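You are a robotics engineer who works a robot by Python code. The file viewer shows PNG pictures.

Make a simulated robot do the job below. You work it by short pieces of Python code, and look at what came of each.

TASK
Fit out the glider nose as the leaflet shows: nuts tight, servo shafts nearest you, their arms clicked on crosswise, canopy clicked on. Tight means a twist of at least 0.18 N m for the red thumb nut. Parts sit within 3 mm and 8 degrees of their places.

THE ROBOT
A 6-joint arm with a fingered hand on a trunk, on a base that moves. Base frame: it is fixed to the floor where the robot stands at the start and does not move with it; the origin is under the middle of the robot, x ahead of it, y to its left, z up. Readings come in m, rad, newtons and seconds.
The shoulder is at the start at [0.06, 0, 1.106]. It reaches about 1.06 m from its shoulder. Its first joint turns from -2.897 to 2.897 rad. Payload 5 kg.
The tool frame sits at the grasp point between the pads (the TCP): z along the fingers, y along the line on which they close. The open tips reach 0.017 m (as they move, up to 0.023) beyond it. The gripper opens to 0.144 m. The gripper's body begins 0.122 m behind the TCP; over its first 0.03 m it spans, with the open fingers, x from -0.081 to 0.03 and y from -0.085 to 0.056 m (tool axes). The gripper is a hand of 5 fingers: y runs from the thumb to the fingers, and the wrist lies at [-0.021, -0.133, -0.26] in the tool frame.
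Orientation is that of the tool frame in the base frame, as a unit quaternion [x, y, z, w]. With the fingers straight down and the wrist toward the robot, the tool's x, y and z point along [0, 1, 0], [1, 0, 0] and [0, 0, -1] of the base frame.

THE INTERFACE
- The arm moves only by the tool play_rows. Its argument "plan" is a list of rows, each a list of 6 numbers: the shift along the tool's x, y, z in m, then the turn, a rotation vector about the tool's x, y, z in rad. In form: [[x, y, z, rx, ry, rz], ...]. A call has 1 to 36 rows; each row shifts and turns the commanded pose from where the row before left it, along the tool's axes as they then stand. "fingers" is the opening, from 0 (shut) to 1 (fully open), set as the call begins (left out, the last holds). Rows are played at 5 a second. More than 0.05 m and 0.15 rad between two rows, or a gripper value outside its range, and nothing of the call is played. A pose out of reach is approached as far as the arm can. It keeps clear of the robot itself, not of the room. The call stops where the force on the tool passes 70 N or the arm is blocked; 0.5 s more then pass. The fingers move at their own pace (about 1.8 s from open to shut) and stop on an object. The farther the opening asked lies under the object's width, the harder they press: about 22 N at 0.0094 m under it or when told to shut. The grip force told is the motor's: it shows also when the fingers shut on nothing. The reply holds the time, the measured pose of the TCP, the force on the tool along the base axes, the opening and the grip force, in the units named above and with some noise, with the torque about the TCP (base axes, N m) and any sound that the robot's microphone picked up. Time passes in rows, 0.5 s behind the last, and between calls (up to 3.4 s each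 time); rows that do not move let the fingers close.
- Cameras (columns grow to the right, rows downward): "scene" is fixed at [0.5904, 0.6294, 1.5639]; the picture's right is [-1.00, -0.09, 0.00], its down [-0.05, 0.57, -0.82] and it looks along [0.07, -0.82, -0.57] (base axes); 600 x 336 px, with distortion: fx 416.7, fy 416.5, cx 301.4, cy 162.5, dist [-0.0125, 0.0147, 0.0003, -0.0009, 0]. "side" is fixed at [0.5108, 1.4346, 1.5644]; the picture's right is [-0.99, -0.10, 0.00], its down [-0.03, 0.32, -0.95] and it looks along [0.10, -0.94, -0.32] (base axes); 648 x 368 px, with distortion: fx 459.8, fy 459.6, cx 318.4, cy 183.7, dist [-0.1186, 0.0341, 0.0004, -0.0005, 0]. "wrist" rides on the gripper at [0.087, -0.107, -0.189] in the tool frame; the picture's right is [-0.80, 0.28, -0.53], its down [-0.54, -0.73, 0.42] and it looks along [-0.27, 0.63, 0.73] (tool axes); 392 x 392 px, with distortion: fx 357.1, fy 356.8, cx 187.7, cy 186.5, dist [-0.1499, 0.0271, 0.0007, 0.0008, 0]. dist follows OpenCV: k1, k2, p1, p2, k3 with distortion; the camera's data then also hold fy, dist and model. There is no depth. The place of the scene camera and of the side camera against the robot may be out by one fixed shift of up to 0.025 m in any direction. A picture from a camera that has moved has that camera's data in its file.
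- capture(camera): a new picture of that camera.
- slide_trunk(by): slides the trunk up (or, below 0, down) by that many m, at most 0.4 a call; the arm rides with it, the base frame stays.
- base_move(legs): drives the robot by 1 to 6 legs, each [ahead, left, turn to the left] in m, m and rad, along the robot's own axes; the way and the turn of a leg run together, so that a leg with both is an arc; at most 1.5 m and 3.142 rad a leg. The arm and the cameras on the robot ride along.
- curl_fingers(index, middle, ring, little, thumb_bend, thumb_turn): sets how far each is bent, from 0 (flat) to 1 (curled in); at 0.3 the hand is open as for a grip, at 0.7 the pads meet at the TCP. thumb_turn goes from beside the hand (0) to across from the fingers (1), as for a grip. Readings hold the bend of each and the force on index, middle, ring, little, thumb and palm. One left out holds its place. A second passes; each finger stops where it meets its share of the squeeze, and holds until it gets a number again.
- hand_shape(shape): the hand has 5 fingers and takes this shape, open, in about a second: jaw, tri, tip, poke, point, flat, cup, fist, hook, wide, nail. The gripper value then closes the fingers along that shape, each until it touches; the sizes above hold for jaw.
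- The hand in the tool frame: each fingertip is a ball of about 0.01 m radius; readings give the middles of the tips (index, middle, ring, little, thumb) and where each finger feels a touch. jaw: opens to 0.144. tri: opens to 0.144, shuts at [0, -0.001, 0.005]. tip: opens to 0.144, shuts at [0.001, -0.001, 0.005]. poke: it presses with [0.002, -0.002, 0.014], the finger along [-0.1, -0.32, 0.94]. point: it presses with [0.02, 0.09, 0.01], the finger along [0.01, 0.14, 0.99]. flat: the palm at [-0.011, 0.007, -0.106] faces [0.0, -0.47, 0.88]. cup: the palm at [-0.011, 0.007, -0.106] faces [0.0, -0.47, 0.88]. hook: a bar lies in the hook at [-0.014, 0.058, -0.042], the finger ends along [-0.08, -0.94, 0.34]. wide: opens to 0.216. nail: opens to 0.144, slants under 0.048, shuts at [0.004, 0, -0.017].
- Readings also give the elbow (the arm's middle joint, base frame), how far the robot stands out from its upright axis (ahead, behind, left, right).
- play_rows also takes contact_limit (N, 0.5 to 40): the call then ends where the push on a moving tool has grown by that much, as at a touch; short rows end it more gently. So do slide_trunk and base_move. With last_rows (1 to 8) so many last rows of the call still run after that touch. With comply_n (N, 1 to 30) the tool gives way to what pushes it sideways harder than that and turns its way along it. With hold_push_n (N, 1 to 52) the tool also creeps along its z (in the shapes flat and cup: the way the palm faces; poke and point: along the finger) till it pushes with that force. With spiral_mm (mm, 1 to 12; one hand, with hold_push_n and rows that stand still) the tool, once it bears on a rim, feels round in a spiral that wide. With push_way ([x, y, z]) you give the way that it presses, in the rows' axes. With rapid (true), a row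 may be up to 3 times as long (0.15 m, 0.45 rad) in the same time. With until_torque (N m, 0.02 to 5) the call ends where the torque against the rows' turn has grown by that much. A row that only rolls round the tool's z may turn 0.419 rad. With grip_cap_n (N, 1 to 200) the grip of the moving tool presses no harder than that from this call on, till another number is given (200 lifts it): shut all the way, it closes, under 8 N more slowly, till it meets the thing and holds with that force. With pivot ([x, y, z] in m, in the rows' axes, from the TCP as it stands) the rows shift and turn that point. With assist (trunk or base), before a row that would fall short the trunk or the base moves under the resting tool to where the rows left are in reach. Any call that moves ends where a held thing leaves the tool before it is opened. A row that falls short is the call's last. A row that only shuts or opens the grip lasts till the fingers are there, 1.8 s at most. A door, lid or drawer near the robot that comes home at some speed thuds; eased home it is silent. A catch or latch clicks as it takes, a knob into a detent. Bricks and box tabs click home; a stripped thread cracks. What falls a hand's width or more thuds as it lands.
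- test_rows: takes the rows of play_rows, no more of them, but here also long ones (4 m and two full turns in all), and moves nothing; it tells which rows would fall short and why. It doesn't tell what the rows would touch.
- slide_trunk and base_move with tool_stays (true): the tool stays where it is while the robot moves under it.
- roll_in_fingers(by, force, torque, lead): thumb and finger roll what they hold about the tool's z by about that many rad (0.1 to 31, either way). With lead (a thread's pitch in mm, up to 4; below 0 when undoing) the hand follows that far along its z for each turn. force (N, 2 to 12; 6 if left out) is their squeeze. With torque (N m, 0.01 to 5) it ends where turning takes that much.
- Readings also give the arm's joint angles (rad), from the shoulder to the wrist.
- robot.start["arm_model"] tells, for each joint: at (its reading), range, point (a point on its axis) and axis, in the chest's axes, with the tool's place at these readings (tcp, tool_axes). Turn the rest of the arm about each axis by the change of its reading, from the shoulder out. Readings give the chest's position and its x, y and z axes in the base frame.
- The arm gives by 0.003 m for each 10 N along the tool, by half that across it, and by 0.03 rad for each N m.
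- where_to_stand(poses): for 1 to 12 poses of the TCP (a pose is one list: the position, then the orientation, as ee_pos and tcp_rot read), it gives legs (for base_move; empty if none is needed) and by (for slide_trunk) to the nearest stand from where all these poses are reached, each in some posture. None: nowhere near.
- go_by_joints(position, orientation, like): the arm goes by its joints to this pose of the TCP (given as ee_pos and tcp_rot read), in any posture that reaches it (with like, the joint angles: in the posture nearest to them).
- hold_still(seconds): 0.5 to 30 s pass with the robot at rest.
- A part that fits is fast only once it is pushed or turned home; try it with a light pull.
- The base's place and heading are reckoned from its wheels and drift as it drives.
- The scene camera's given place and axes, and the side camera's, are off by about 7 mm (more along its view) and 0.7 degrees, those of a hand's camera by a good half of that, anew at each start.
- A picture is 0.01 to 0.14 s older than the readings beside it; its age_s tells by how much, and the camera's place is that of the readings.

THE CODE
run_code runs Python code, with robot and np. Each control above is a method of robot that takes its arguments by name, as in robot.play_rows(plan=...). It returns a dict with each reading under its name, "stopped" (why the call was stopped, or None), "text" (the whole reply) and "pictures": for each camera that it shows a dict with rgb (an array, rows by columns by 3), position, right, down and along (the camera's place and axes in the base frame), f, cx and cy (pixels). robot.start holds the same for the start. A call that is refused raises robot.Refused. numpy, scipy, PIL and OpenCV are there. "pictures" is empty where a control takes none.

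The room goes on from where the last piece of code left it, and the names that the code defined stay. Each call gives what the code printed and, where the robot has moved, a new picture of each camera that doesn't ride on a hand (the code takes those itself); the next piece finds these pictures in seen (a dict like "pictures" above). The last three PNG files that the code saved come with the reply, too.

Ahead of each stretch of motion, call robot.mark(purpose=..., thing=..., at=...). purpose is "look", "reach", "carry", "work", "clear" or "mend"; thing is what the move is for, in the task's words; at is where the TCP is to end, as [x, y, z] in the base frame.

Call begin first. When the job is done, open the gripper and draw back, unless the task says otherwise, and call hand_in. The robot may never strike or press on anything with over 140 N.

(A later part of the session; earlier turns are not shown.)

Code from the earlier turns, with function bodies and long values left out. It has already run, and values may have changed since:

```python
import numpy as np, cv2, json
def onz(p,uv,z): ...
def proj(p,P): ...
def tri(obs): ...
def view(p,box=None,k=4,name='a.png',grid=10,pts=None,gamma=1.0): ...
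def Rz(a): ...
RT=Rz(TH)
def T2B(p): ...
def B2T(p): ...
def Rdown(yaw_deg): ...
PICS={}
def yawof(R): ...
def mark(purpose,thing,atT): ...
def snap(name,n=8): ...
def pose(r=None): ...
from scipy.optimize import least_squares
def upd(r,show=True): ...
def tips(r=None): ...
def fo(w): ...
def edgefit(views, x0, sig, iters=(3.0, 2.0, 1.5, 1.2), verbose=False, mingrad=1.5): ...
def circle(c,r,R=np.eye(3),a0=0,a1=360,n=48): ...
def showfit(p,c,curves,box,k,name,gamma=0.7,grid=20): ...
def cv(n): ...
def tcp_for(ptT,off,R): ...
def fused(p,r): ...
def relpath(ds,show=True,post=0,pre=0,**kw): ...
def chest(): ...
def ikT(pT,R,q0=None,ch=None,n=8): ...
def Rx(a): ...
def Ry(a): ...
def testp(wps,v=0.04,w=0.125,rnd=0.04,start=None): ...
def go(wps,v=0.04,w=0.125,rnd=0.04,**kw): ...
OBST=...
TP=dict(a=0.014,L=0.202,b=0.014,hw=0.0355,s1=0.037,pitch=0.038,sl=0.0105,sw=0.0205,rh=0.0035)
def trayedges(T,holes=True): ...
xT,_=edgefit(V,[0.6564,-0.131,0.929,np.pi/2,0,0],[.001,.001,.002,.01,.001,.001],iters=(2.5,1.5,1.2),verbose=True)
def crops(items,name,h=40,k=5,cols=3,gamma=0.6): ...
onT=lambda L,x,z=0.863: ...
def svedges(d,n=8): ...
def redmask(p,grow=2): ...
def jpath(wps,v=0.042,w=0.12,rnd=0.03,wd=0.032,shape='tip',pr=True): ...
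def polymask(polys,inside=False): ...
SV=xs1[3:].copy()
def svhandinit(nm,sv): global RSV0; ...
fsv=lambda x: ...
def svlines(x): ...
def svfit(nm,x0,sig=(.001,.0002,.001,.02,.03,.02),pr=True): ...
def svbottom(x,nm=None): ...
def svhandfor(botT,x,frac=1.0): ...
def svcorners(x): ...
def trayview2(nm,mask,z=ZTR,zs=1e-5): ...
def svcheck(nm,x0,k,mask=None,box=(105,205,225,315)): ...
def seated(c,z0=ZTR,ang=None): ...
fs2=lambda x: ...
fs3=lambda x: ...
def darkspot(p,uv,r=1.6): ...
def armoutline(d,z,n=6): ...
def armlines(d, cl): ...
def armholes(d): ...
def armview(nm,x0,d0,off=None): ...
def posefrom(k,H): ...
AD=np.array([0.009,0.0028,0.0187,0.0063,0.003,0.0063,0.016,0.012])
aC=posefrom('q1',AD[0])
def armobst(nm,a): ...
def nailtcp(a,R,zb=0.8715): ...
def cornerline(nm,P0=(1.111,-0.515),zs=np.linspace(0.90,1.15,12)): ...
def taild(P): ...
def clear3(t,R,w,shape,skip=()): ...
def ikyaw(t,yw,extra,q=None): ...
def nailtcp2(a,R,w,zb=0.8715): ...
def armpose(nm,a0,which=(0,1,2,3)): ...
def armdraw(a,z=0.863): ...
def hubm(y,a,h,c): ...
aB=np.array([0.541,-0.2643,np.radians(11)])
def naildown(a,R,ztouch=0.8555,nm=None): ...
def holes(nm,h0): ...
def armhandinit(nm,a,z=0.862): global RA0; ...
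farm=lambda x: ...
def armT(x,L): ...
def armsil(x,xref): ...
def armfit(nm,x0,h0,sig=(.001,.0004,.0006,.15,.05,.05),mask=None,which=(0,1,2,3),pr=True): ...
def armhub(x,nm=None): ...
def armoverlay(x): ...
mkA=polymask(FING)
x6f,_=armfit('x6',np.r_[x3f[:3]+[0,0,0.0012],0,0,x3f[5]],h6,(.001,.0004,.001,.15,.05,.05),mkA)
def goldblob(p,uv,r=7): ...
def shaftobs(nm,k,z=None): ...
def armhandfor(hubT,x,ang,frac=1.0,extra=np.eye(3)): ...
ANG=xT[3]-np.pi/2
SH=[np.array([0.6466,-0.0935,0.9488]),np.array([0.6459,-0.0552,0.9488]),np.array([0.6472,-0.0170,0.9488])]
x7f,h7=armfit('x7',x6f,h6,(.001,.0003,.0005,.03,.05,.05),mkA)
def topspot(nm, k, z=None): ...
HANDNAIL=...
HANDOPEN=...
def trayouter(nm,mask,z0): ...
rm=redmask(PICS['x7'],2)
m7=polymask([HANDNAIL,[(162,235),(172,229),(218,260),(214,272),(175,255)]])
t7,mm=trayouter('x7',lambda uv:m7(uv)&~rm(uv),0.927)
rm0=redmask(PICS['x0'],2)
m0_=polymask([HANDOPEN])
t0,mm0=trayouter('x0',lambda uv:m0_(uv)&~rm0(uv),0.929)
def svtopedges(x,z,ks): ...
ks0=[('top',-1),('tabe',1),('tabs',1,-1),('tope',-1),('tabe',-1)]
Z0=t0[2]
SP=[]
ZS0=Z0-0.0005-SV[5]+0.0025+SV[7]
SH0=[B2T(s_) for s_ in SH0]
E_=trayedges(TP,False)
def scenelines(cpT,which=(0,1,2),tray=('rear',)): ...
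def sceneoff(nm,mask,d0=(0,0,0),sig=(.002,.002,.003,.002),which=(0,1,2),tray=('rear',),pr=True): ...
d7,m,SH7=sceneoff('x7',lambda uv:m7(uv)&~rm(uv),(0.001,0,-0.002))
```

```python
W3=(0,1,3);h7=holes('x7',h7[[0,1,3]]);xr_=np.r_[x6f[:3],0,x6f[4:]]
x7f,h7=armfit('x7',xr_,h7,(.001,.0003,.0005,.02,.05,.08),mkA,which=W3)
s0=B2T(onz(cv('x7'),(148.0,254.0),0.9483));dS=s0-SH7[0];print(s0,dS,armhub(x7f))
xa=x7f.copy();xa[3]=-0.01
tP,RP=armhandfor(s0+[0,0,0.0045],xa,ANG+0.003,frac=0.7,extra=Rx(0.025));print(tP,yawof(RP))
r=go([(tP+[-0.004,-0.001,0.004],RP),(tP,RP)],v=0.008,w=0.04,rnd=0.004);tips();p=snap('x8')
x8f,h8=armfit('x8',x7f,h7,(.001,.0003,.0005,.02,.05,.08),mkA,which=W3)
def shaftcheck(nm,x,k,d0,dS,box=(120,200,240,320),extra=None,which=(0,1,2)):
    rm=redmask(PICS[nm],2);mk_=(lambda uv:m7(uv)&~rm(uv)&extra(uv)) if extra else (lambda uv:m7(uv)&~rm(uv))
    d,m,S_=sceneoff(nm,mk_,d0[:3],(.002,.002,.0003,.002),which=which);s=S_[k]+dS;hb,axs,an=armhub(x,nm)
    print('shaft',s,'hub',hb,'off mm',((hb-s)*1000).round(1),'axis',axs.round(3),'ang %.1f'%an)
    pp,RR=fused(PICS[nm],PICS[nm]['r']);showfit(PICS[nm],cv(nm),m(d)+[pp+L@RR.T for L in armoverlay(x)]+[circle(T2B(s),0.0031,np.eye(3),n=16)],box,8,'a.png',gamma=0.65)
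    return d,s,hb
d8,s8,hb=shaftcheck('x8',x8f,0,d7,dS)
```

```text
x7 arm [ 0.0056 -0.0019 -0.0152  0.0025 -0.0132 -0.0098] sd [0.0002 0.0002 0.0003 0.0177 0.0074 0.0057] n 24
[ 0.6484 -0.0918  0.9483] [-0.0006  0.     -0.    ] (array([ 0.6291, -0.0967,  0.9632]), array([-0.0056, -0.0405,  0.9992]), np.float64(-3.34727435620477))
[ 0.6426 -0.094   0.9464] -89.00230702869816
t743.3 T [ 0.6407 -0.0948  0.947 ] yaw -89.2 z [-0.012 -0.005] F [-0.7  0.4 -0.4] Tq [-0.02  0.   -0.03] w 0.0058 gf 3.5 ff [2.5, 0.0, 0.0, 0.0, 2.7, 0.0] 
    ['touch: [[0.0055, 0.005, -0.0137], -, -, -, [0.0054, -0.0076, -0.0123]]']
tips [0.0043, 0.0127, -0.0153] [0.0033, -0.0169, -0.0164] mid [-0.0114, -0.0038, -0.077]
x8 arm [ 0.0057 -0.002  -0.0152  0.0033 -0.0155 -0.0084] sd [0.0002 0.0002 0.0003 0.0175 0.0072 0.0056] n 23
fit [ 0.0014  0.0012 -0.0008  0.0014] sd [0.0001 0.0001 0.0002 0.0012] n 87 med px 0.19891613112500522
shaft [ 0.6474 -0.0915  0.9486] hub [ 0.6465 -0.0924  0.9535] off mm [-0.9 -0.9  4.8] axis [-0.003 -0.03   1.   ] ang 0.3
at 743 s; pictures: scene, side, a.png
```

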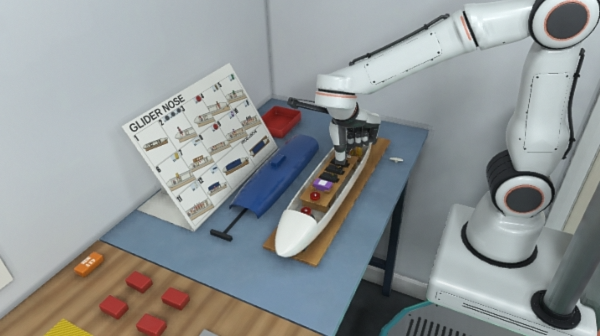

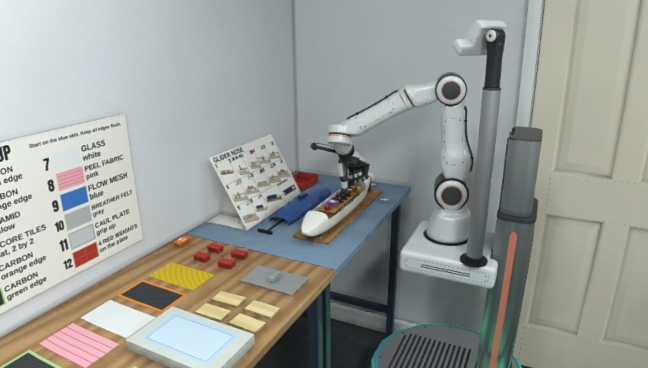

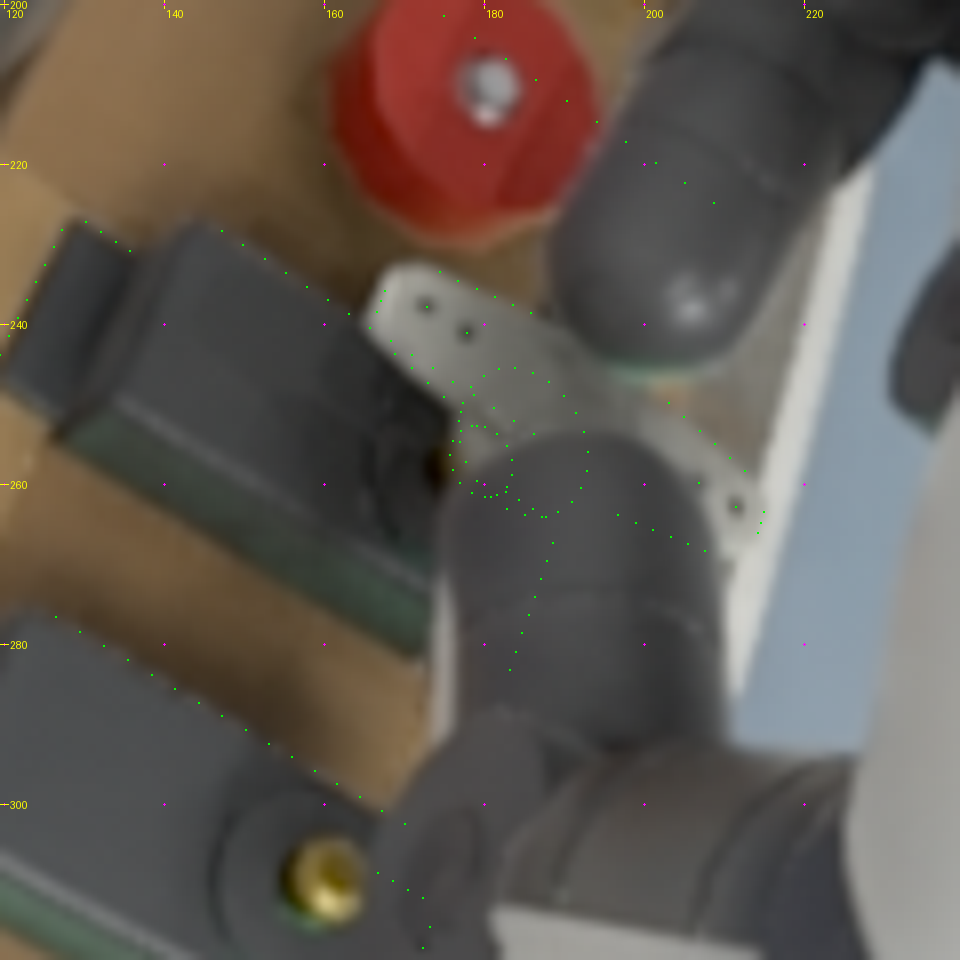

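```python
r=relpath([[0.0009,0.0009,-0.0015],[0,0,-0.0015]]);p=snap('x9')
x9f,h9=armfit('x9',x8f,h8,(.001,.0003,.0005,.02,.05,.08),mkA,which=W3)
d9,s9,hb=shaftcheck('x9',x9f,0,d8,dS)
```

```text
t744.1 T [ 0.6424 -0.0938  0.9431] yaw -89.2 z [-0.01  -0.006] F [-0.1 -0.6  0.3] Tq [-0.03 -0.02  0.01] w 0.0058 gf 3.0 ff [2.6, 0.1, 0.0, 0.0, 2.6, 0.1] 
    ['touch: [[0.0049, 0.0048, -0.0133], -, -, -, [0.0048, -0.0085, -0.0127]]']
x9 arm [ 0.0057 -0.002  -0.0153  0.0045 -0.0149 -0.0086] sd [0.0002 0.0002 0.0003 0.0173 0.0071 0.0055] n 24
fit [ 0.0022  0.0012 -0.0008  0.0013] sd [0.0001 0.0001 0.0002 0.0012] n 79 med px 0.18320121704909273
shaft [ 0.6481 -0.0914  0.9486] hub [ 0.6482 -0.0913  0.9496] off mm [0.1 0.1 1. ] axis [-0.004 -0.031  1.   ] ang 0.3
at 744 s; pictures: scene, side, a.png
```

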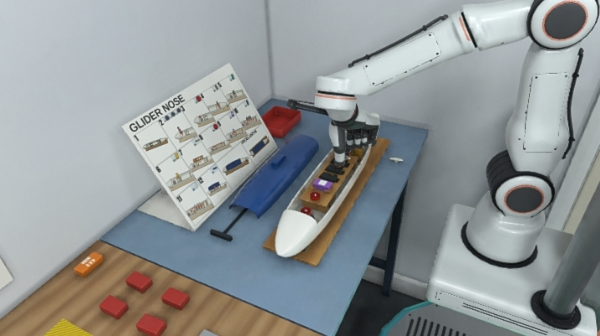

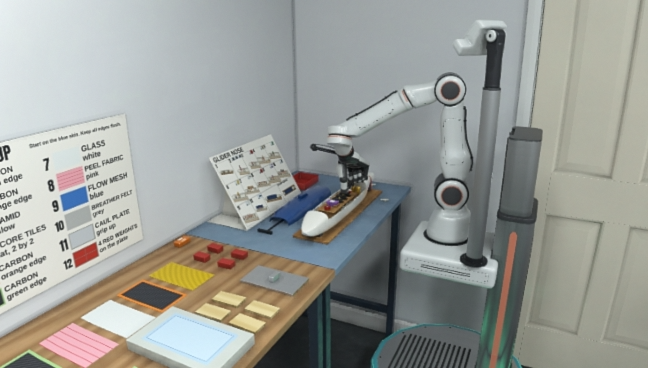

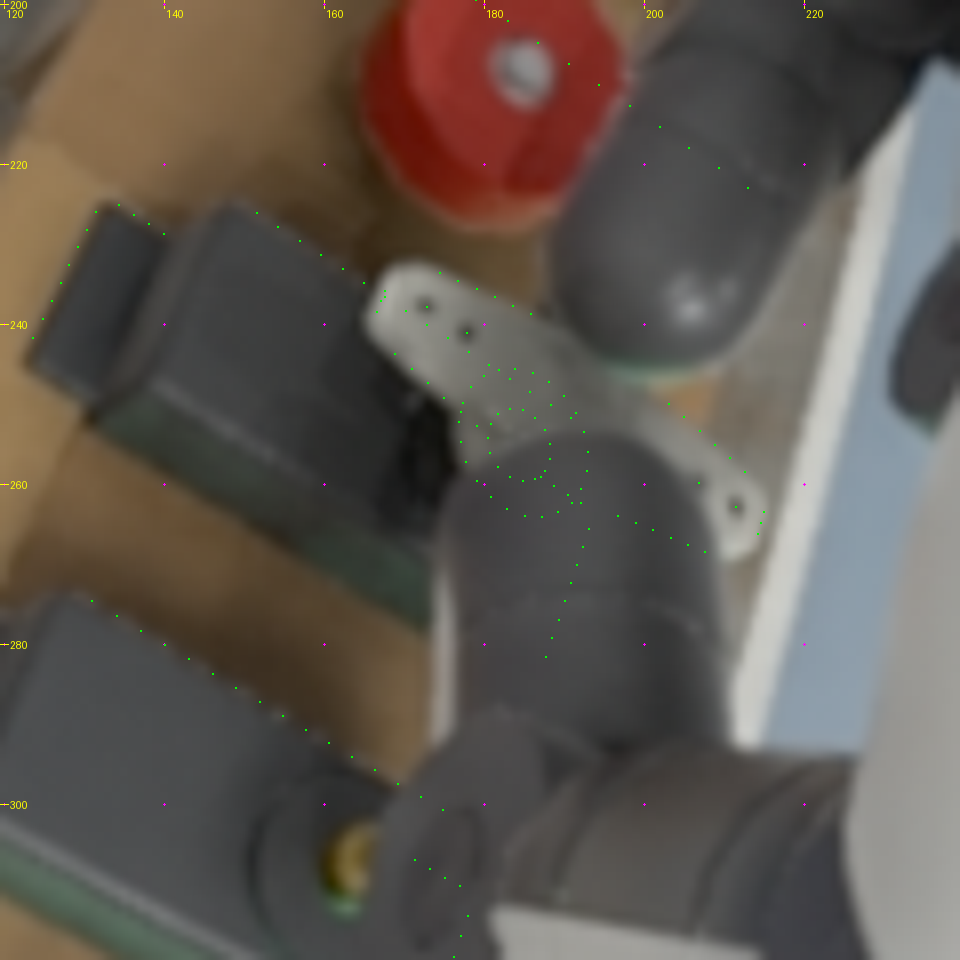

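```python
r=relpath([[0,0,-0.001]]*7,contact_limit=2.5);tips();p=snap('x10')
x10f,h10=armfit('x10',x9f,h9,(.001,.0003,.0015,.03,.1,.08),mkA,which=W3)
d10,s10,hb=shaftcheck('x10',x10f,0,d9,dS)
```

```text
t746.2 T [ 0.6432 -0.0943  0.9373] yaw -89.2 z [-0.01  -0.005] F [-1.8 -0.4  1.2] Tq [ 0.   -0.01 -0.04] w 0.006 gf 2.7 ff [3.2, 0.1, 0.0, 0.0, 3.4, 0.0] STOP:stopped in row 7: the force on the tool changed by as much as was asked; the commanded pose now lies on the row's line, as far along as the tool got
    ['touch: [[0.0051, 0.0051, -0.013], -, -, -, [0.0048, -0.008, -0.0123]]', 'heard: snap', "stopped in row 7: the force on the tool changed by as much as was asked; the commanded pose now lies on the row's line, as far along as the tool got"]
tips [0.0043, 0.0127, -0.0153] [0.0033, -0.0169, -0.0164] mid [-0.0114, -0.0038, -0.077]
x10 arm [ 0.005  -0.0021 -0.0158  0.0109 -0.0261 -0.0049] sd [0.0002 0.0003 0.0004 0.0233 0.0077 0.006 ] n 24
fit [ 0.0022  0.001  -0.0009  0.0022] sd [0.0001 0.0001 0.0002 0.0012] n 76 med px 0.1847346718414126
shaft [ 0.6482 -0.0917  0.9485] hub [ 0.6484 -0.0917  0.9444] off mm [ 0.2  0.  -4.1] axis [-0.015 -0.039  0.999] ang 0.4
at 746 s; pictures: scene, side, a.png
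```

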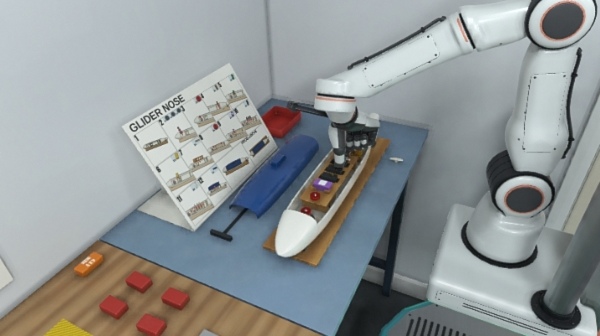

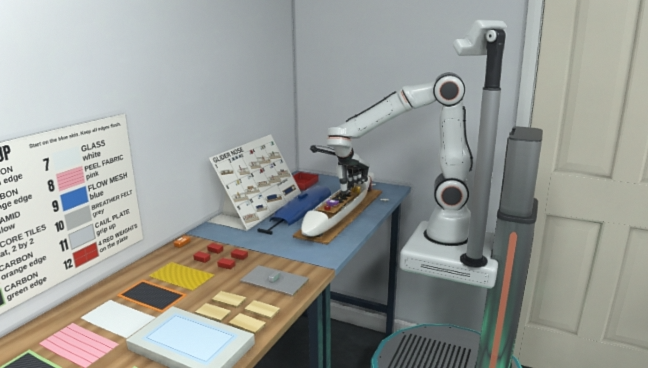

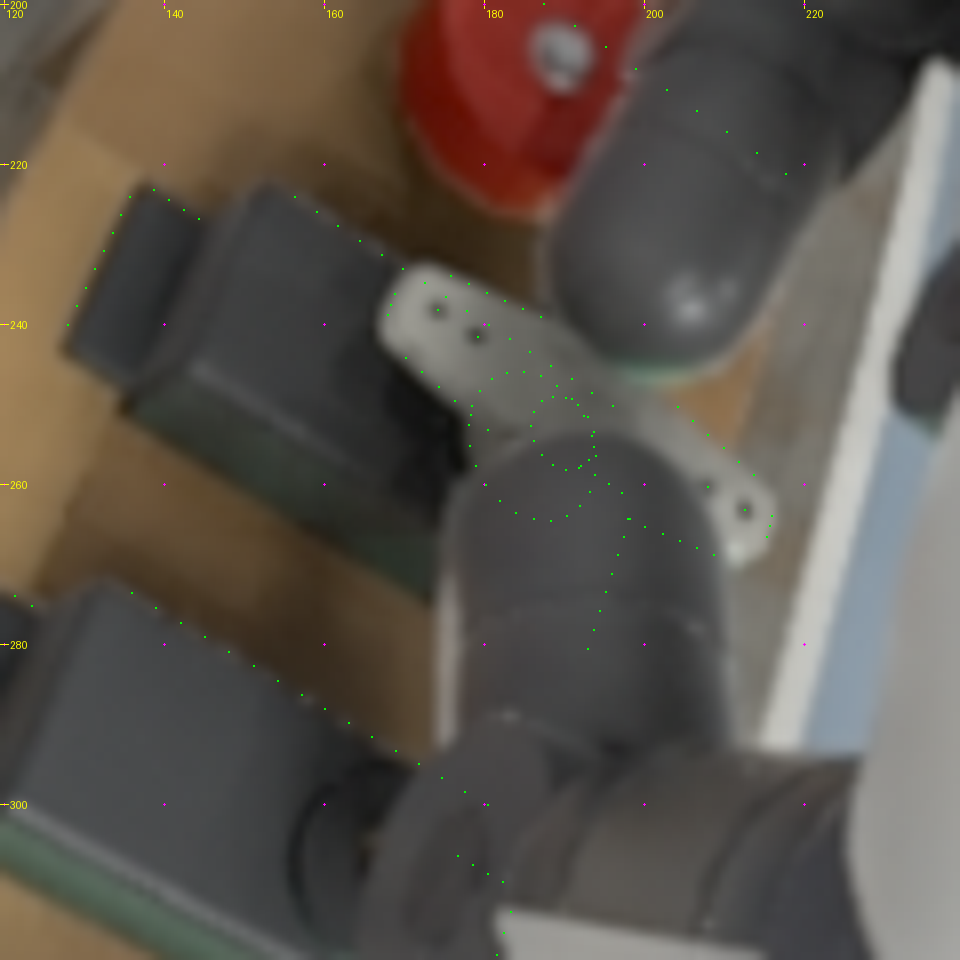

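```python
mark('work','servo arm',B2T(pose()[0]))
r=relpath([[0,0,0.0015],[0,0,0.0015]]);tips();p=snap('x11')
x11f,h11=armfit('x11',x10f,h10,(.001,.0003,.0015,.03,.1,.08),mkA,which=W3)
rm=redmask(p,2);mk_=lambda uv:m7(uv)&~rm(uv)
da,m,_=sceneoff('x11',mk_,d10[:3],(.002,.002,.0003,.002),which=(1,2));print(armhub(x11f,'x11'))
crops([(n,SH[0]+[0.012,0,-0.01]) for n in ('x10','x11')],'a.png',h=45,k=6,cols=2,gamma=0.6)
```

```text
t747.1 T [ 0.6439 -0.0931  0.9389] yaw -89.2 z [-0.011 -0.004] F [-0.1 -1.4 -1.1] Tq [-0.01  0.01  0.02] w 0.0062 gf 3.6 ff [2.5, 0.1, 0.0, 0.0, 2.3, 0.1] 
    ['touch: [[0.0048, 0.0053, -0.0132], -, -, -, [0.0049, -0.0075, -0.0128]]']
tips [0.0043, 0.0127, -0.0153] [0.0033, -0.0169, -0.0164] mid [-0.0114, -0.0038, -0.077]
x11 arm [ 0.0057 -0.0022 -0.0152  0.0003  0.0054 -0.0051] sd [0.0002 0.0003 0.0004 0.0232 0.0084 0.0062] n 23
fit [ 0.0026  0.0016 -0.0013  0.0015] sd [0.0001 0.0001 0.0002 0.0015] n 59 med px 0.21182098606464878
(array([ 0.6496, -0.0905,  0.9454]), array([ 0.0168, -0.0287,  0.9994]), np.float64(0.5077203119528676))
at 747 s; pictures: scene, side, a.png
```

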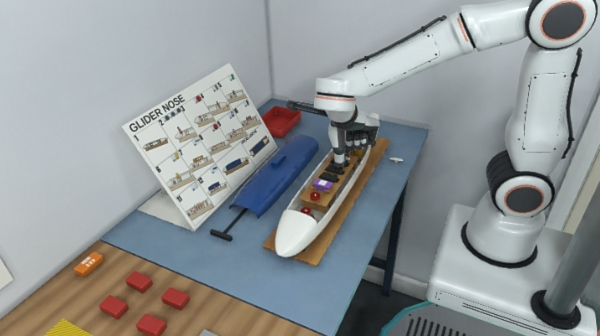

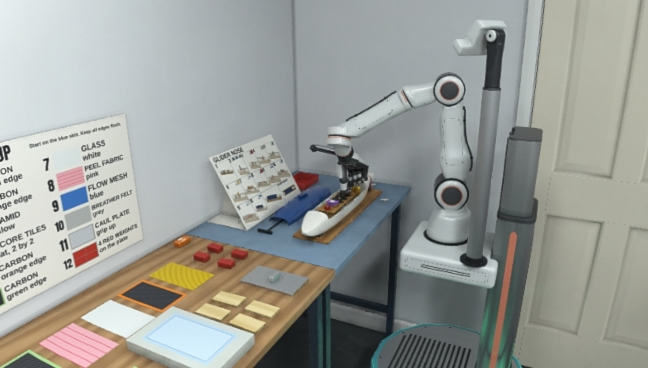

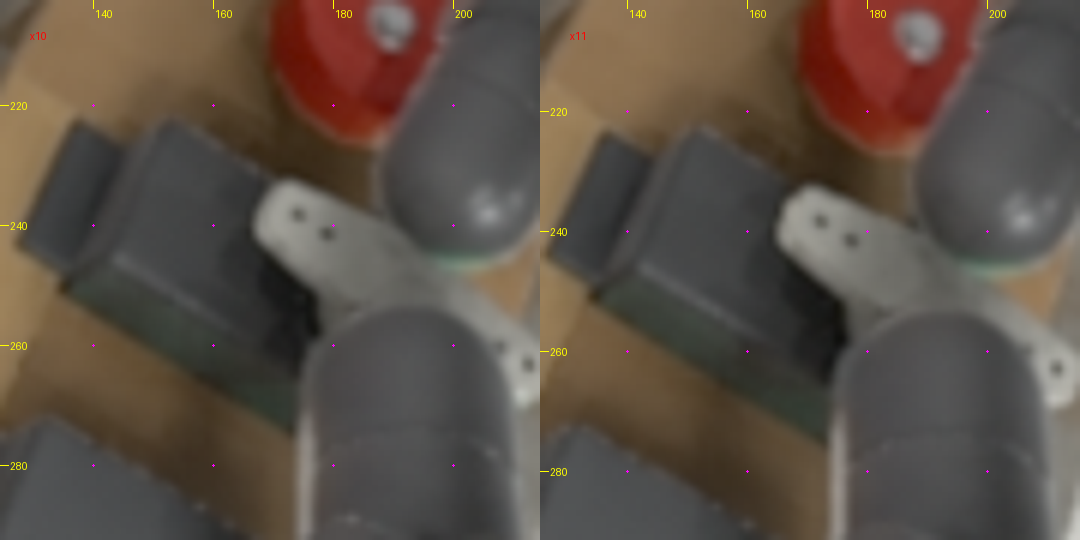

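```python
r=relpath([[-0.0004,-0.0006,-0.0022]],show=False)
pT=B2T(pose()[0]);mark('clear','servo arm',pT+[0,0,0.02])
r=relpath([[0,0,0.0003],[0,0,0.003],[0,0,0.010]],fingers=fo(0.022));p=snap('x12')
OBST['A0']=(np.array([SH[0][0],SH[0][1],0.945]),np.array([0.019,0.0063,0.0085]),0)
RB=Rdown(np.degrees(aB[2])-90)@Rx(-0.03);tB=nailtcp(aB,RB);mark('reach','servo arm',tB);pT=B2T(pose()[0])
wps=[(pT+[-0.02,-0.008,0.012],None),([0.565,-0.18,0.955],Rdown(-84)),([0.541,-0.25,0.915],RB),(tB+[0,0,0.028],RB)]
jpath(wps,v=0.035,w=0.1,wd=0.022,shape='nail',pr=False)
view(p,(110,190,250,340),7,'a.png',grid=20,gamma=0.65)
```

```text
t749.7 T [ 0.6416 -0.0946  0.9512] yaw -89.2 z [-0.009 -0.004] F [-0.6  0.1 -0.2] Tq [-0.02 -0.01 -0.02] w 0.0237 gf 0.1 ff [0.0, 0.0, 0.0, 0.0, 0.0, 0.1] 
max dq 0.14 min q2 -0.36 [(14, 'A0', 'th1'), (21, 'armB', 'idx1'), (22, 'S0s', 'th1'), (24, 'S1s', 'th1'), (26, 'S0', 'th1')] (True, 'every row is in reach\n')
at 750 s; pictures: scene, side, a.png
```

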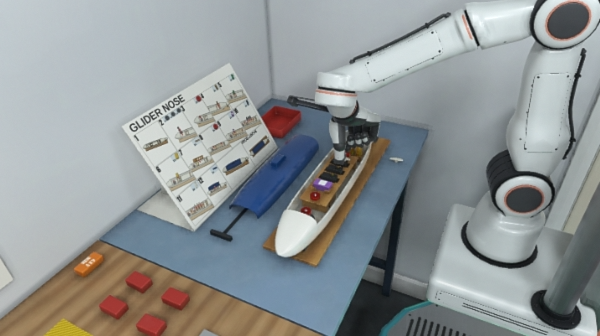

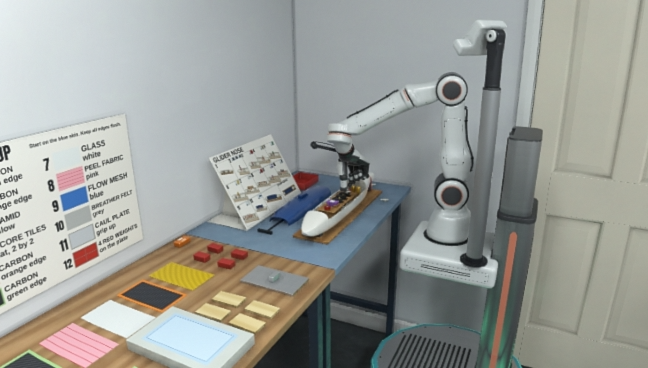

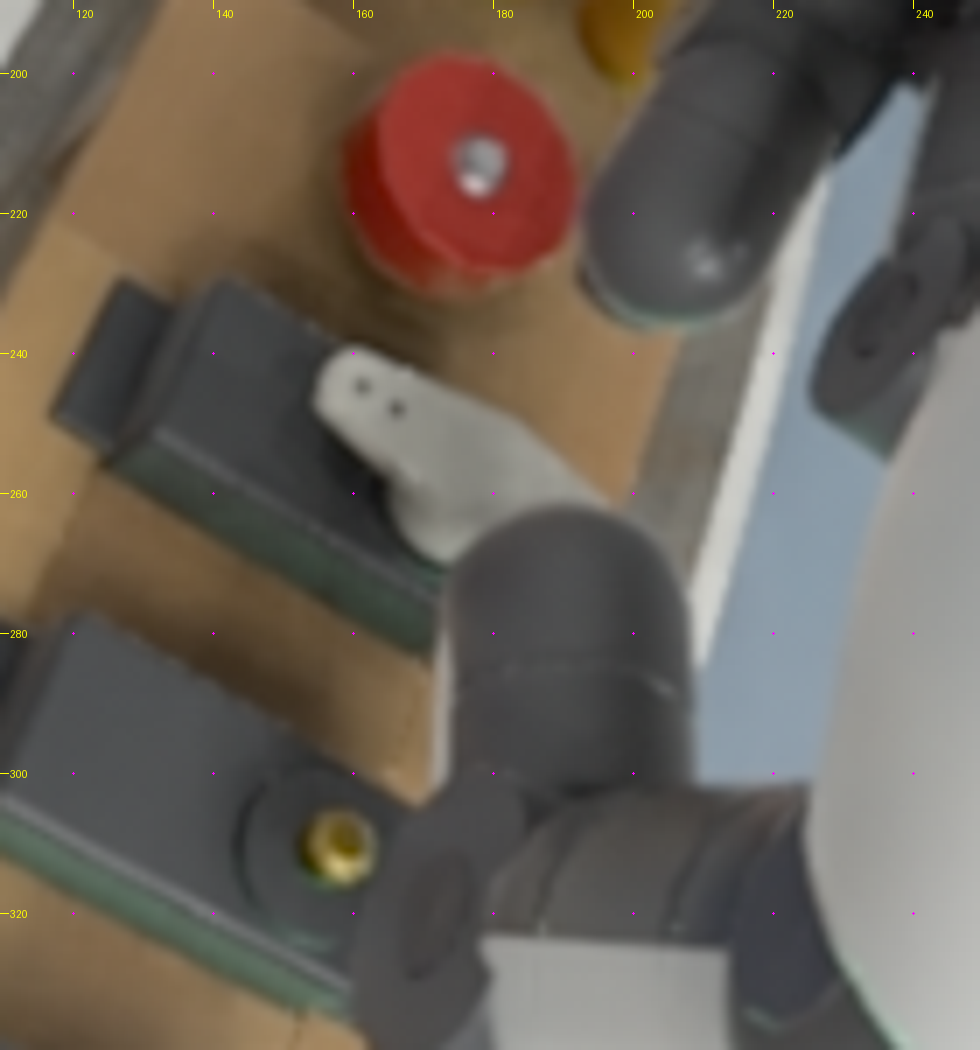

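```python
jpath(wps,v=0.035,w=0.1,rnd=0.03,wd=0.022,shape='nail',pr=False)
mark('reach','servo arm',tB)
r=go(wps,v=0.035,w=0.1,rnd=0.03)
snap('B0')
aB1=armpose('B0',aB)
```

```text
max dq 0.14 min q2 -0.36 [(14, 'A0', 'th1'), (21, 'armB', 'idx1'), (22, 'S0s', 'th1'), (24, 'S1s', 'th1'), (26, 'S0', 'th1')] (True, 'every row is in reach\n')
t751.8 T [ 0.5407 -0.2649  0.8843] yaw -78.8 z [-0.003 -0.024] F [ 0.2 -0.   0.5] Tq [-0.03  0.01  0.  ] w 0.0237 gf 0.0 ff [0.0, 0.0, 0.1, 0.0, 0.0, 0.1] 
B0 arm [ 0.5419 -0.2643  0.2152] 12.3 res 2.8
at 752 s; pictures: scene, side
```

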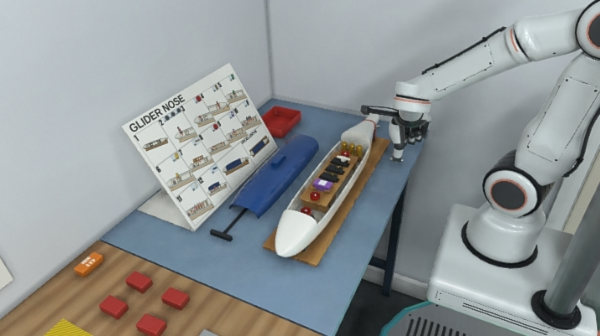

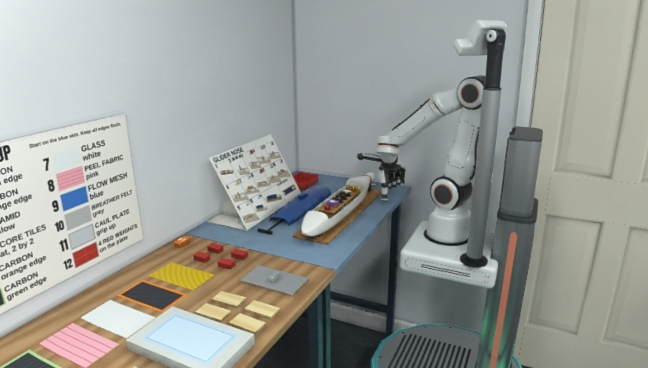

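```python
c=cv('B0');q=proj(c,onT(armholes(AD),aB1));print(q)
showfit(PICS['B0'],c,armdraw(aB1),(110,190,270,330),6,'a.png',gamma=0.8)
showfit(PICS['B0'],c,[],(110,190,270,330),6,'b.png',gamma=0.8)
```

```text
[[157.7289 252.4699]
 [162.4228 255.2185]
 [189.6651 271.0569]
 [194.0498 273.5879]]
at 752 s; pictures: a.png, b.png
```

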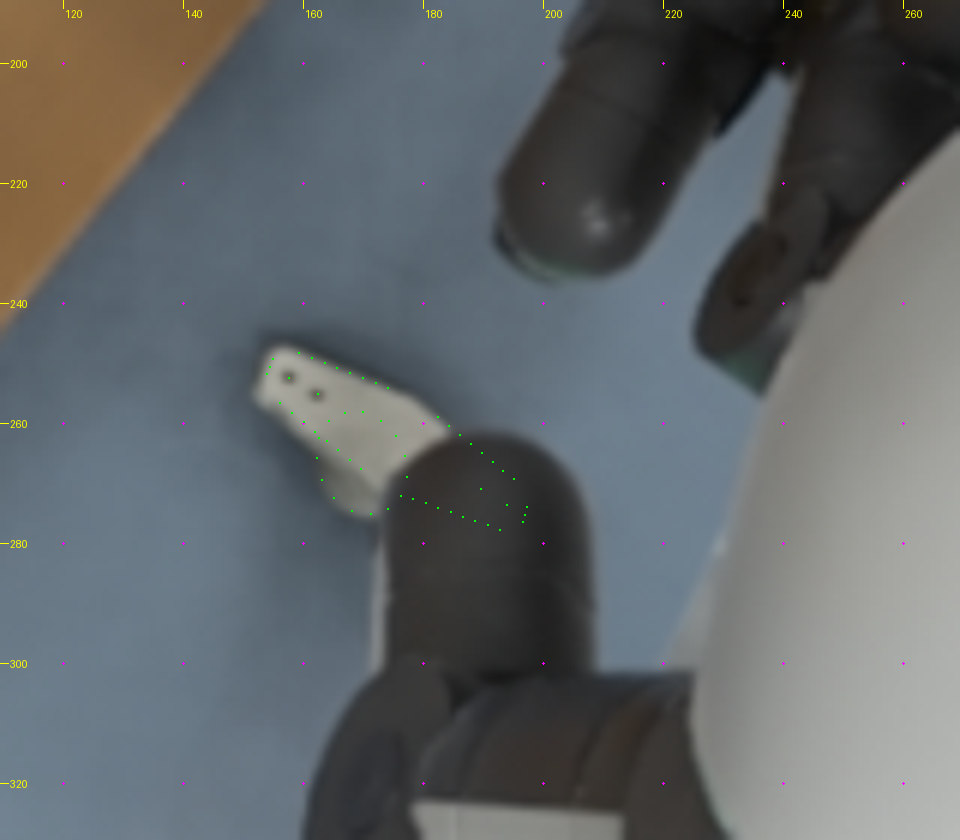

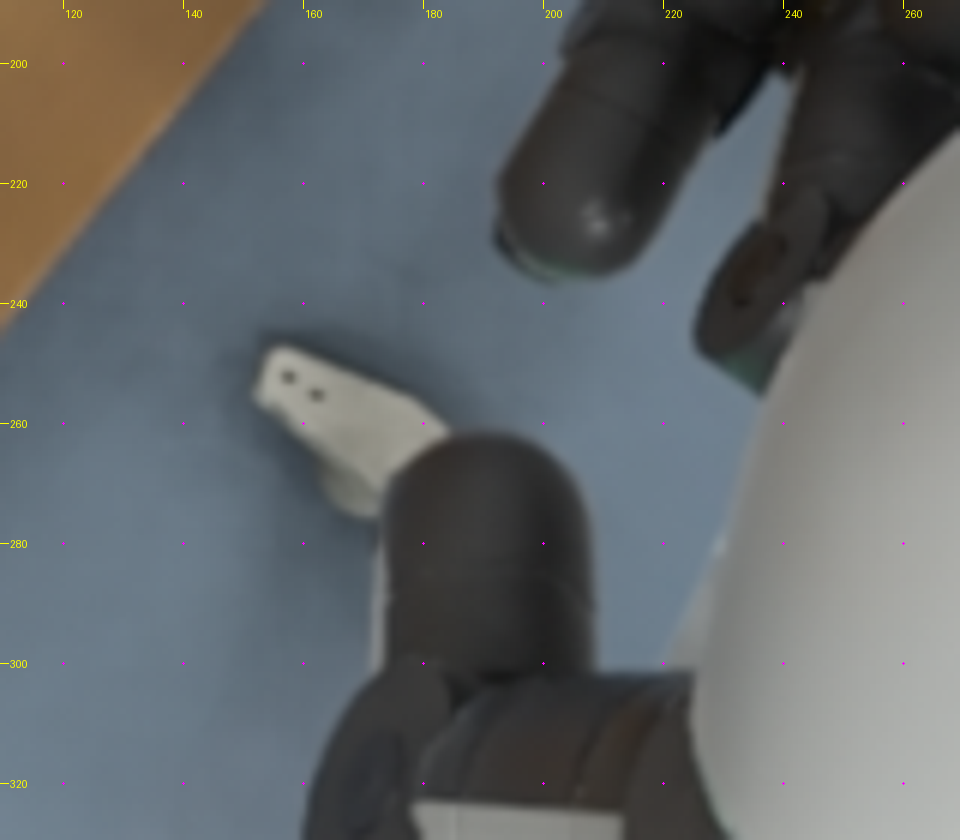

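```python
h=np.array([darkspot(PICS['B0'],q_) for q_ in q[:2]])
s=least_squares(lambda x:np.r_[(proj(c,onT(armholes(AD),x))[:2]-h).ravel()/0.15,(x[2]-aB[2])/0.015],aB,x_scale=[.001,.001,.01]);aB1=s.x;print(aB1,np.degrees(aB1[2]))
r=naildown(aB1,RB,nm='B1')
c=cv('B1');showfit(PICS['B1'],c,armdraw(aB1),(120,180,280,320),6,'a.png',gamma=0.8)
```

```text
[ 0.5419 -0.264   0.1902] 10.895111500708826
Traceback (most recent call last):
  File "code295", line 3, in <module>
    r=naildown(aB1,RB,nm='B1')
  File "code276", line 5, in naildown
    go([(t+[0,0,0.010],R)],v=0.008,show=False)
    ~~^^^^^^^^^^^^^^^^^^^^^^^^^^^^^^^^^^^^^^^^
  File "code81", line 9, in go
    if not ok: raise RuntimeError(t)
               ^^^^^^^^^^^^^^^^^^^^^
RuntimeError: would fall short: row 1, 3 (row 1: joint 3 at its end (1 is at the shoulder); short by 0.005 m and 0.017 rad; the last pose is in reach with the trunk moved by -0.05 m; with assist the robot looks for a place from which the rows are in reach)
at 752 s; pictures: scene, side
```

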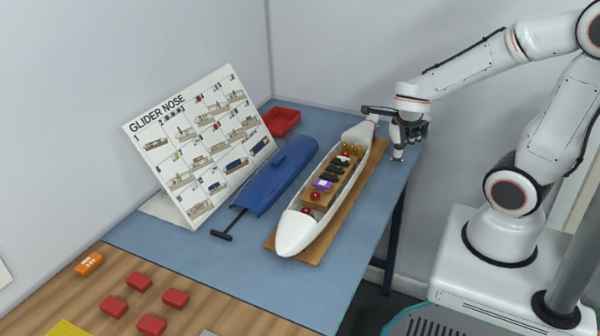

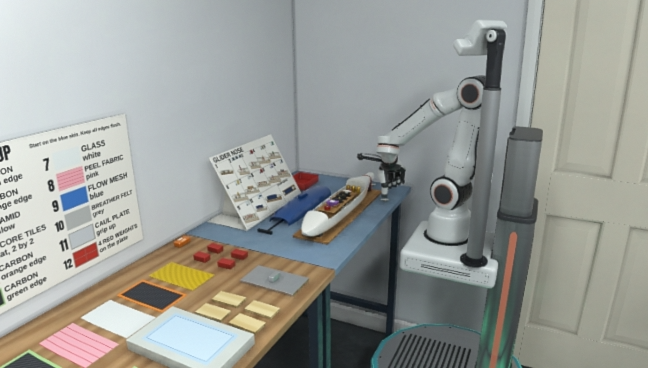

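```python
c0,C0=chest()
RC=Rdown(-140)@Rx(-0.03)@Ry(-0.5) if False else None
import math
RC=Rdown(-140)@Rx(-0.03)@Ry(-0.5)
tC=nailtcp2(aC,RC,0.046);print(tC)
RC2=Rdown(-180)@Rx(-0.03)@Ry(-0.5)
for dz in (0,-0.03,-0.05,-0.07,-0.1):
    ch=(c0+[0,0,dz],C0);print('dz',dz)
    q=None
    for nm,p,R in [('Bhover',tB+[0,0,.028],RB),('B',tB+[0,0,-.004],RB),('mid',[0.57,-0.15,0.96],Rdown(-84)),('S2',[0.644,-0.017,0.94],Rdown(-90)),('S2up',[0.644,-0.017,0.99],Rdown(-90)),('midC',[0.62,-0.3,1.0],Rdown(-120)),('Cup',tC+[0,0,.1],RC),('C',tC,RC),('midS1',[0.65,-0.3,1.0],Rdown(-160)@Ry(-0.5)),('S1',[0.65,-0.055,0.95],RC2)]:
        q,ok,sv=ikT(p,R,q,ch=ch,n=20);print('  ',nm,q[[0,1,3,4,5,6]].round(2),ok,round(sv,3))
```

```text
[ 0.6538 -0.4204  0.8578]
dz 0
   Bhover [ 0.3  -0.29  2.57 -1.18  0.87  1.54] False 0
   B [ 0.3  -0.21  2.57 -1.26  0.8   1.7 ] False 0
   mid [-0.11 -0.32  2.38 -1.11  1.41  1.47] True 0.13
   S2 [-0.41  0.05  2.07 -1.09  1.62  1.72] True 0.129
   S2up [-0.41 -0.01  2.   -1.13  1.76  1.59] True 0.126
   midC [ 0.27  0.06  1.9  -1.15  1.69  1.49] True 0.121
   Cup [ 0.54  0.84  0.93 -1.66  2.67  0.55] True 0.037
   C [ 0.54  0.92  1.04 -1.36  2.32  0.91] True 0.058
   midS1 [ 0.64  1.85  0.03 -2.86  2.86 -3.  ] False 0
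   S1 [-0.81  2.06  0.03 -2.31  2.29 -3.  ] False 0
dz -0.03
   Bhover [ 0.3  -0.35  2.54 -1.12  0.94  1.4 ] True 0.093
   B [ 0.3  -0.29  2.57 -1.18  0.86  1.55] False 0
   mid [-0.11 -0.36  2.33 -1.12  1.49  1.39] True 0.132
   S2 [-0.41  0.01  2.03 -1.11  1.7   1.65] True 0.128
   S2up [-0.41 -0.03  1.95 -1.17  1.84  1.51] True 0.123
   midC [ 0.27  0.04  1.85 -1.17  1.77  1.41] True 0.118
   Cup [ 0.54  0.83  0.88 -1.84  2.85  0.35] True 0.023
   C [ 0.54  0.89  1.02 -1.43  2.41  0.83] True 0.054
   midS1 [ 0.68  1.66  0.33 -2.86  2.86 -2.96] False 0
   S1 [ 0.11  0.35  1.57 -0.73  2.6  -3.  ] False 0
dz -0.05
   Bhover [ 0.3  -0.39  2.51 -1.09  0.99  1.32] True 0.095
   B [ 0.3  -0.33  2.55 -1.14  0.91  1.46] True 0.091
   mid [-0.11 -0.38  2.29 -1.13  1.55  1.33] True 0.132
   S2 [-0.41 -0.01  2.   -1.13  1.76  1.59] True 0.126
   S2up [-0.41 -0.05  1.91 -1.2   1.9   1.46] True 0.12
   midC [ 0.27  0.03  1.81 -1.2   1.82  1.36] True 0.116
   Cup [ 0.56  1.37  0.05 -2.86  2.86 -2.76] False 0
   C [ 0.7   1.74  0.05 -2.86  2.86 -3.  ] False 0
   midS1 [ 0.68  1.79  0.05 -2.86  2.86 -3.  ] False 0
   S1 [-0.79  2.06  0.03 -2.3   2.27 -3.  ] False 0
dz -0.07
   Bhover [ 0.3  -0.42  2.48 -1.07  1.04  1.25] True 0.097
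   B [ 0.3  -0.37  2.53 -1.11  0.96  1.37] True 0.094
   mid [-0.11 -0.39  2.25 -1.14  1.6   1.27] True 0.132
   S2 [-0.41 -0.03  1.97 -1.16  1.81  1.54] True 0.124
   S2up [-0.41 -0.06  1.88 -1.23  1.96  1.4 ] True 0.117
   midC [ 0.27  0.02  1.77 -1.22  1.87  1.3 ] True 0.113
   Cup [ 0.61  1.35  0.33 -2.86  2.86 -2.89] False 0
   C [ 0.7   1.56  0.33 -2.86  2.86 -2.91] False 0
   midS1 [ 0.67  1.61  0.33 -2.86  2.86 -2.96] False 0
   S1 [ 0.09  0.33  1.49 -0.92  2.86 -3.  ] False 0
dz -0.1
   Bhover [ 0.3  -0.46  2.43 -1.05  1.12  1.15] True 0.099
   B [ 0.3  -0.42  2.48 -1.07  1.04  1.26] True 0.097
   mid [-0.11 -0.4   2.19 -1.17  1.68  1.19] True 0.131
   S2 [-0.41 -0.05  1.91 -1.2   1.9   1.46] True 0.12
   S2up [-0.41 -0.07  1.81 -1.28  2.05  1.31] True 0.112
   midC [ 0.27  0.01  1.71 -1.26  1.96  1.22] True 0.108
   Cup [ 0.64  1.53  0.03 -2.86  2.86 -3.  ] False 0
   C [ 0.7   1.69  0.03 -2.86  2.86 -3.  ] False 0
   midS1 [ 0.66  1.73  0.03 -2.86  2.86 -3.  ] False 0
   S1 [ 0.11  0.28  1.47 -0.96  2.86 -3.  ] False 0
at 752 s; pictures: none, as the robot has not moved
```

```python
r=upd(robot.slide_trunk(by=-0.06,tool_stays=True));print(r['joint angles'],r['chest position'])
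snap('B0b');c=cv('B0b');q=proj(c,onT(armholes(AD),aB1));h=np.array([darkspot(PICS['B0b'],q_) for q_ in q[:2]]);print(h-q[:2])
s=least_squares(lambda x:np.r_[(proj(c,onT(armholes(AD),x))[:2]-h).ravel()/0.15,(x[2]-aB[2])/0.015],aB,x_scale=[.001,.001,.01]);aB2=s.x;print(aB2,np.degrees(aB2[2]))
showfit(PICS['B0b'],c,armdraw(aB2),(110,190,270,330),6,'a.png',gamma=0.8)
```

```text
t752.3 T [ 0.5407 -0.265   0.8843] yaw -78.9 z [-0.003 -0.025] F [-0.6 -0.3 -0.5] Tq [ 0.03 -0.02 -0.01] w 0.0237 gf 0.2 ff [0.0, 0.1, 0.0, 0.0, 0.0, 0.0] 
    ['out of reach, approached as far as the arm can: row 1']
[0.297, -0.283, 0.0, 2.56, -1.162, 0.88, 1.513] [0.1424, -0.1065, 1.0278]
[[0.3709 0.0014]
 [0.3658 0.099 ]]
[ 0.5416 -0.2641  0.1897] 10.867596728943926
at 752 s; pictures: scene, side, a.png
```

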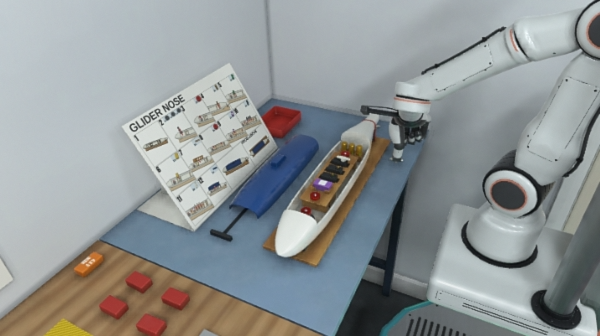

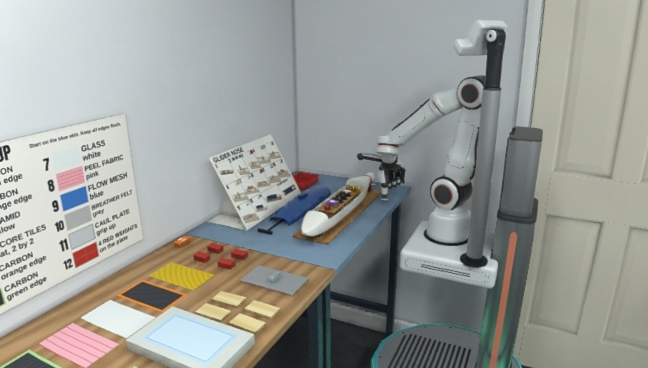

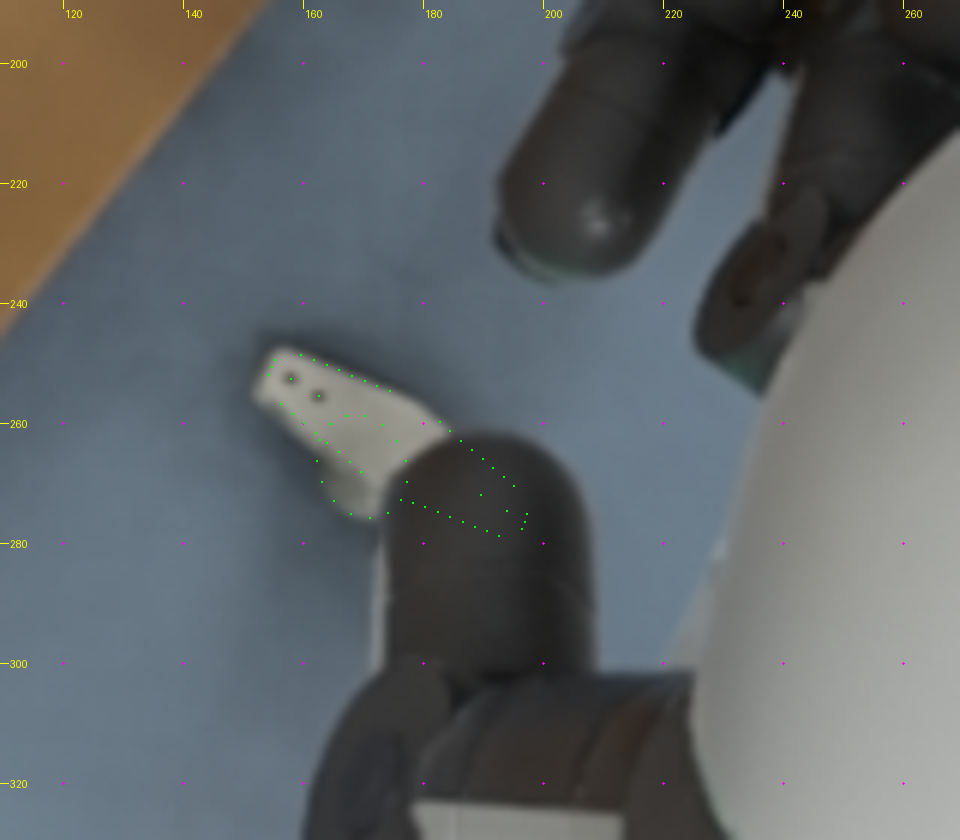

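```python
for ln in (0.06,0.08,0.1,0.12):
    R_=RB@Ry(-ln);t=tcp_for([aB2[0],aB2[1],0],[0.0033,-0.0005,-0.0168],R_);t[2]=0.850
    q,ok,sv=ikT(t,R_,n=20);print(ln,t,q.round(3),ok,testp([(t+[0,0,0.015],R_),(t,R_)],v=0.008)[0])
```

```text
0.06 [ 0.5376 -0.2659  0.85  ] [ 0.273 -0.167  0.     2.566 -1.257  0.867  1.648] False True
0.08 [ 0.5373 -0.266   0.85  ] [ 0.265 -0.155  0.     2.556 -1.255  0.89   1.628] True True
0.1 [ 0.5369 -0.266   0.85  ] [ 0.258 -0.142  0.     2.544 -1.253  0.913  1.61 ] True True
0.12 [ 0.5366 -0.2661  0.85  ] [ 0.251 -0.129  0.     2.532 -1.251  0.935  1.591] True True
at 752 s; pictures: scene, side
```

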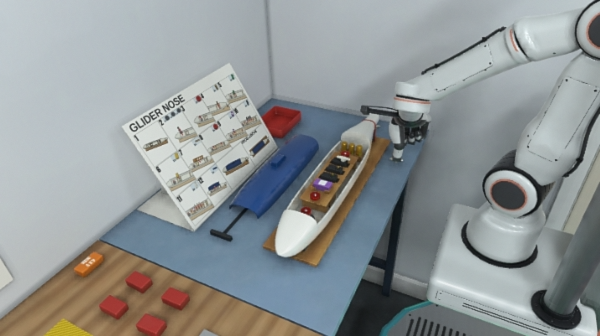

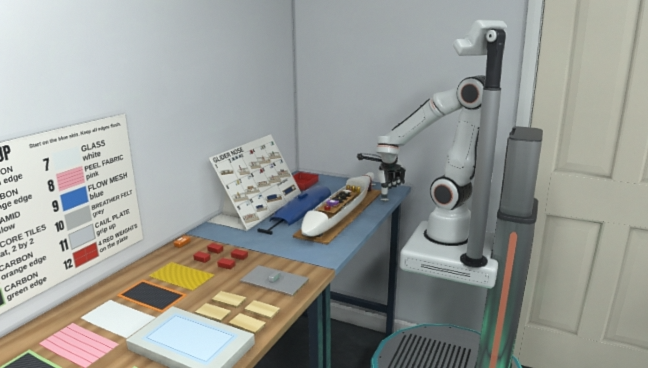

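```python
RB2=RB@Ry(-0.11)
r=naildown(aB2,RB2,nm='B1');print(r['joint angles'])
c=cv('B1');showfit(PICS['B1'],c,armdraw(aB2),(120,180,280,320),6,'a.png',gamma=0.8)
```

```text
err [-0.0001 -0.0012 -0.0101]
t755.3 T [ 0.537  -0.2666  0.856 ] yaw -79.1 z [-0.097 -0.054] F [-0.9 -0.9  3.5] Tq [-0.06 -0.04  0.01] w 0.0227 gf 0.2 ff [2.9, 0.0, 0.0, 0.1, 0.1, 0.0] STOP:stopped in row 7: the force on the tool changed by as much as was asked; the commanded pose now lies on the row's line, as far along as the tool got
    ['touch: [[0.0085, 0.016, -0.0046], -, -, -, -]', "stopped in row 7: the force on the tool changed by as much as was asked; the commanded pose now lies on the row's line, as far along as the tool got"]
tips [0.004, 0.0209, -0.0156] [0.0032, -0.0228, -0.0185] mid [-0.0125, -0.0047, -0.0676]
mid of tips [ 0.542  -0.2641  0.8725] target [ 0.5416 -0.2641]
[0.255, -0.152, 0.0, 2.536, -1.244, 0.934, 1.583]
at 755 s; pictures: scene, side, a.png
```

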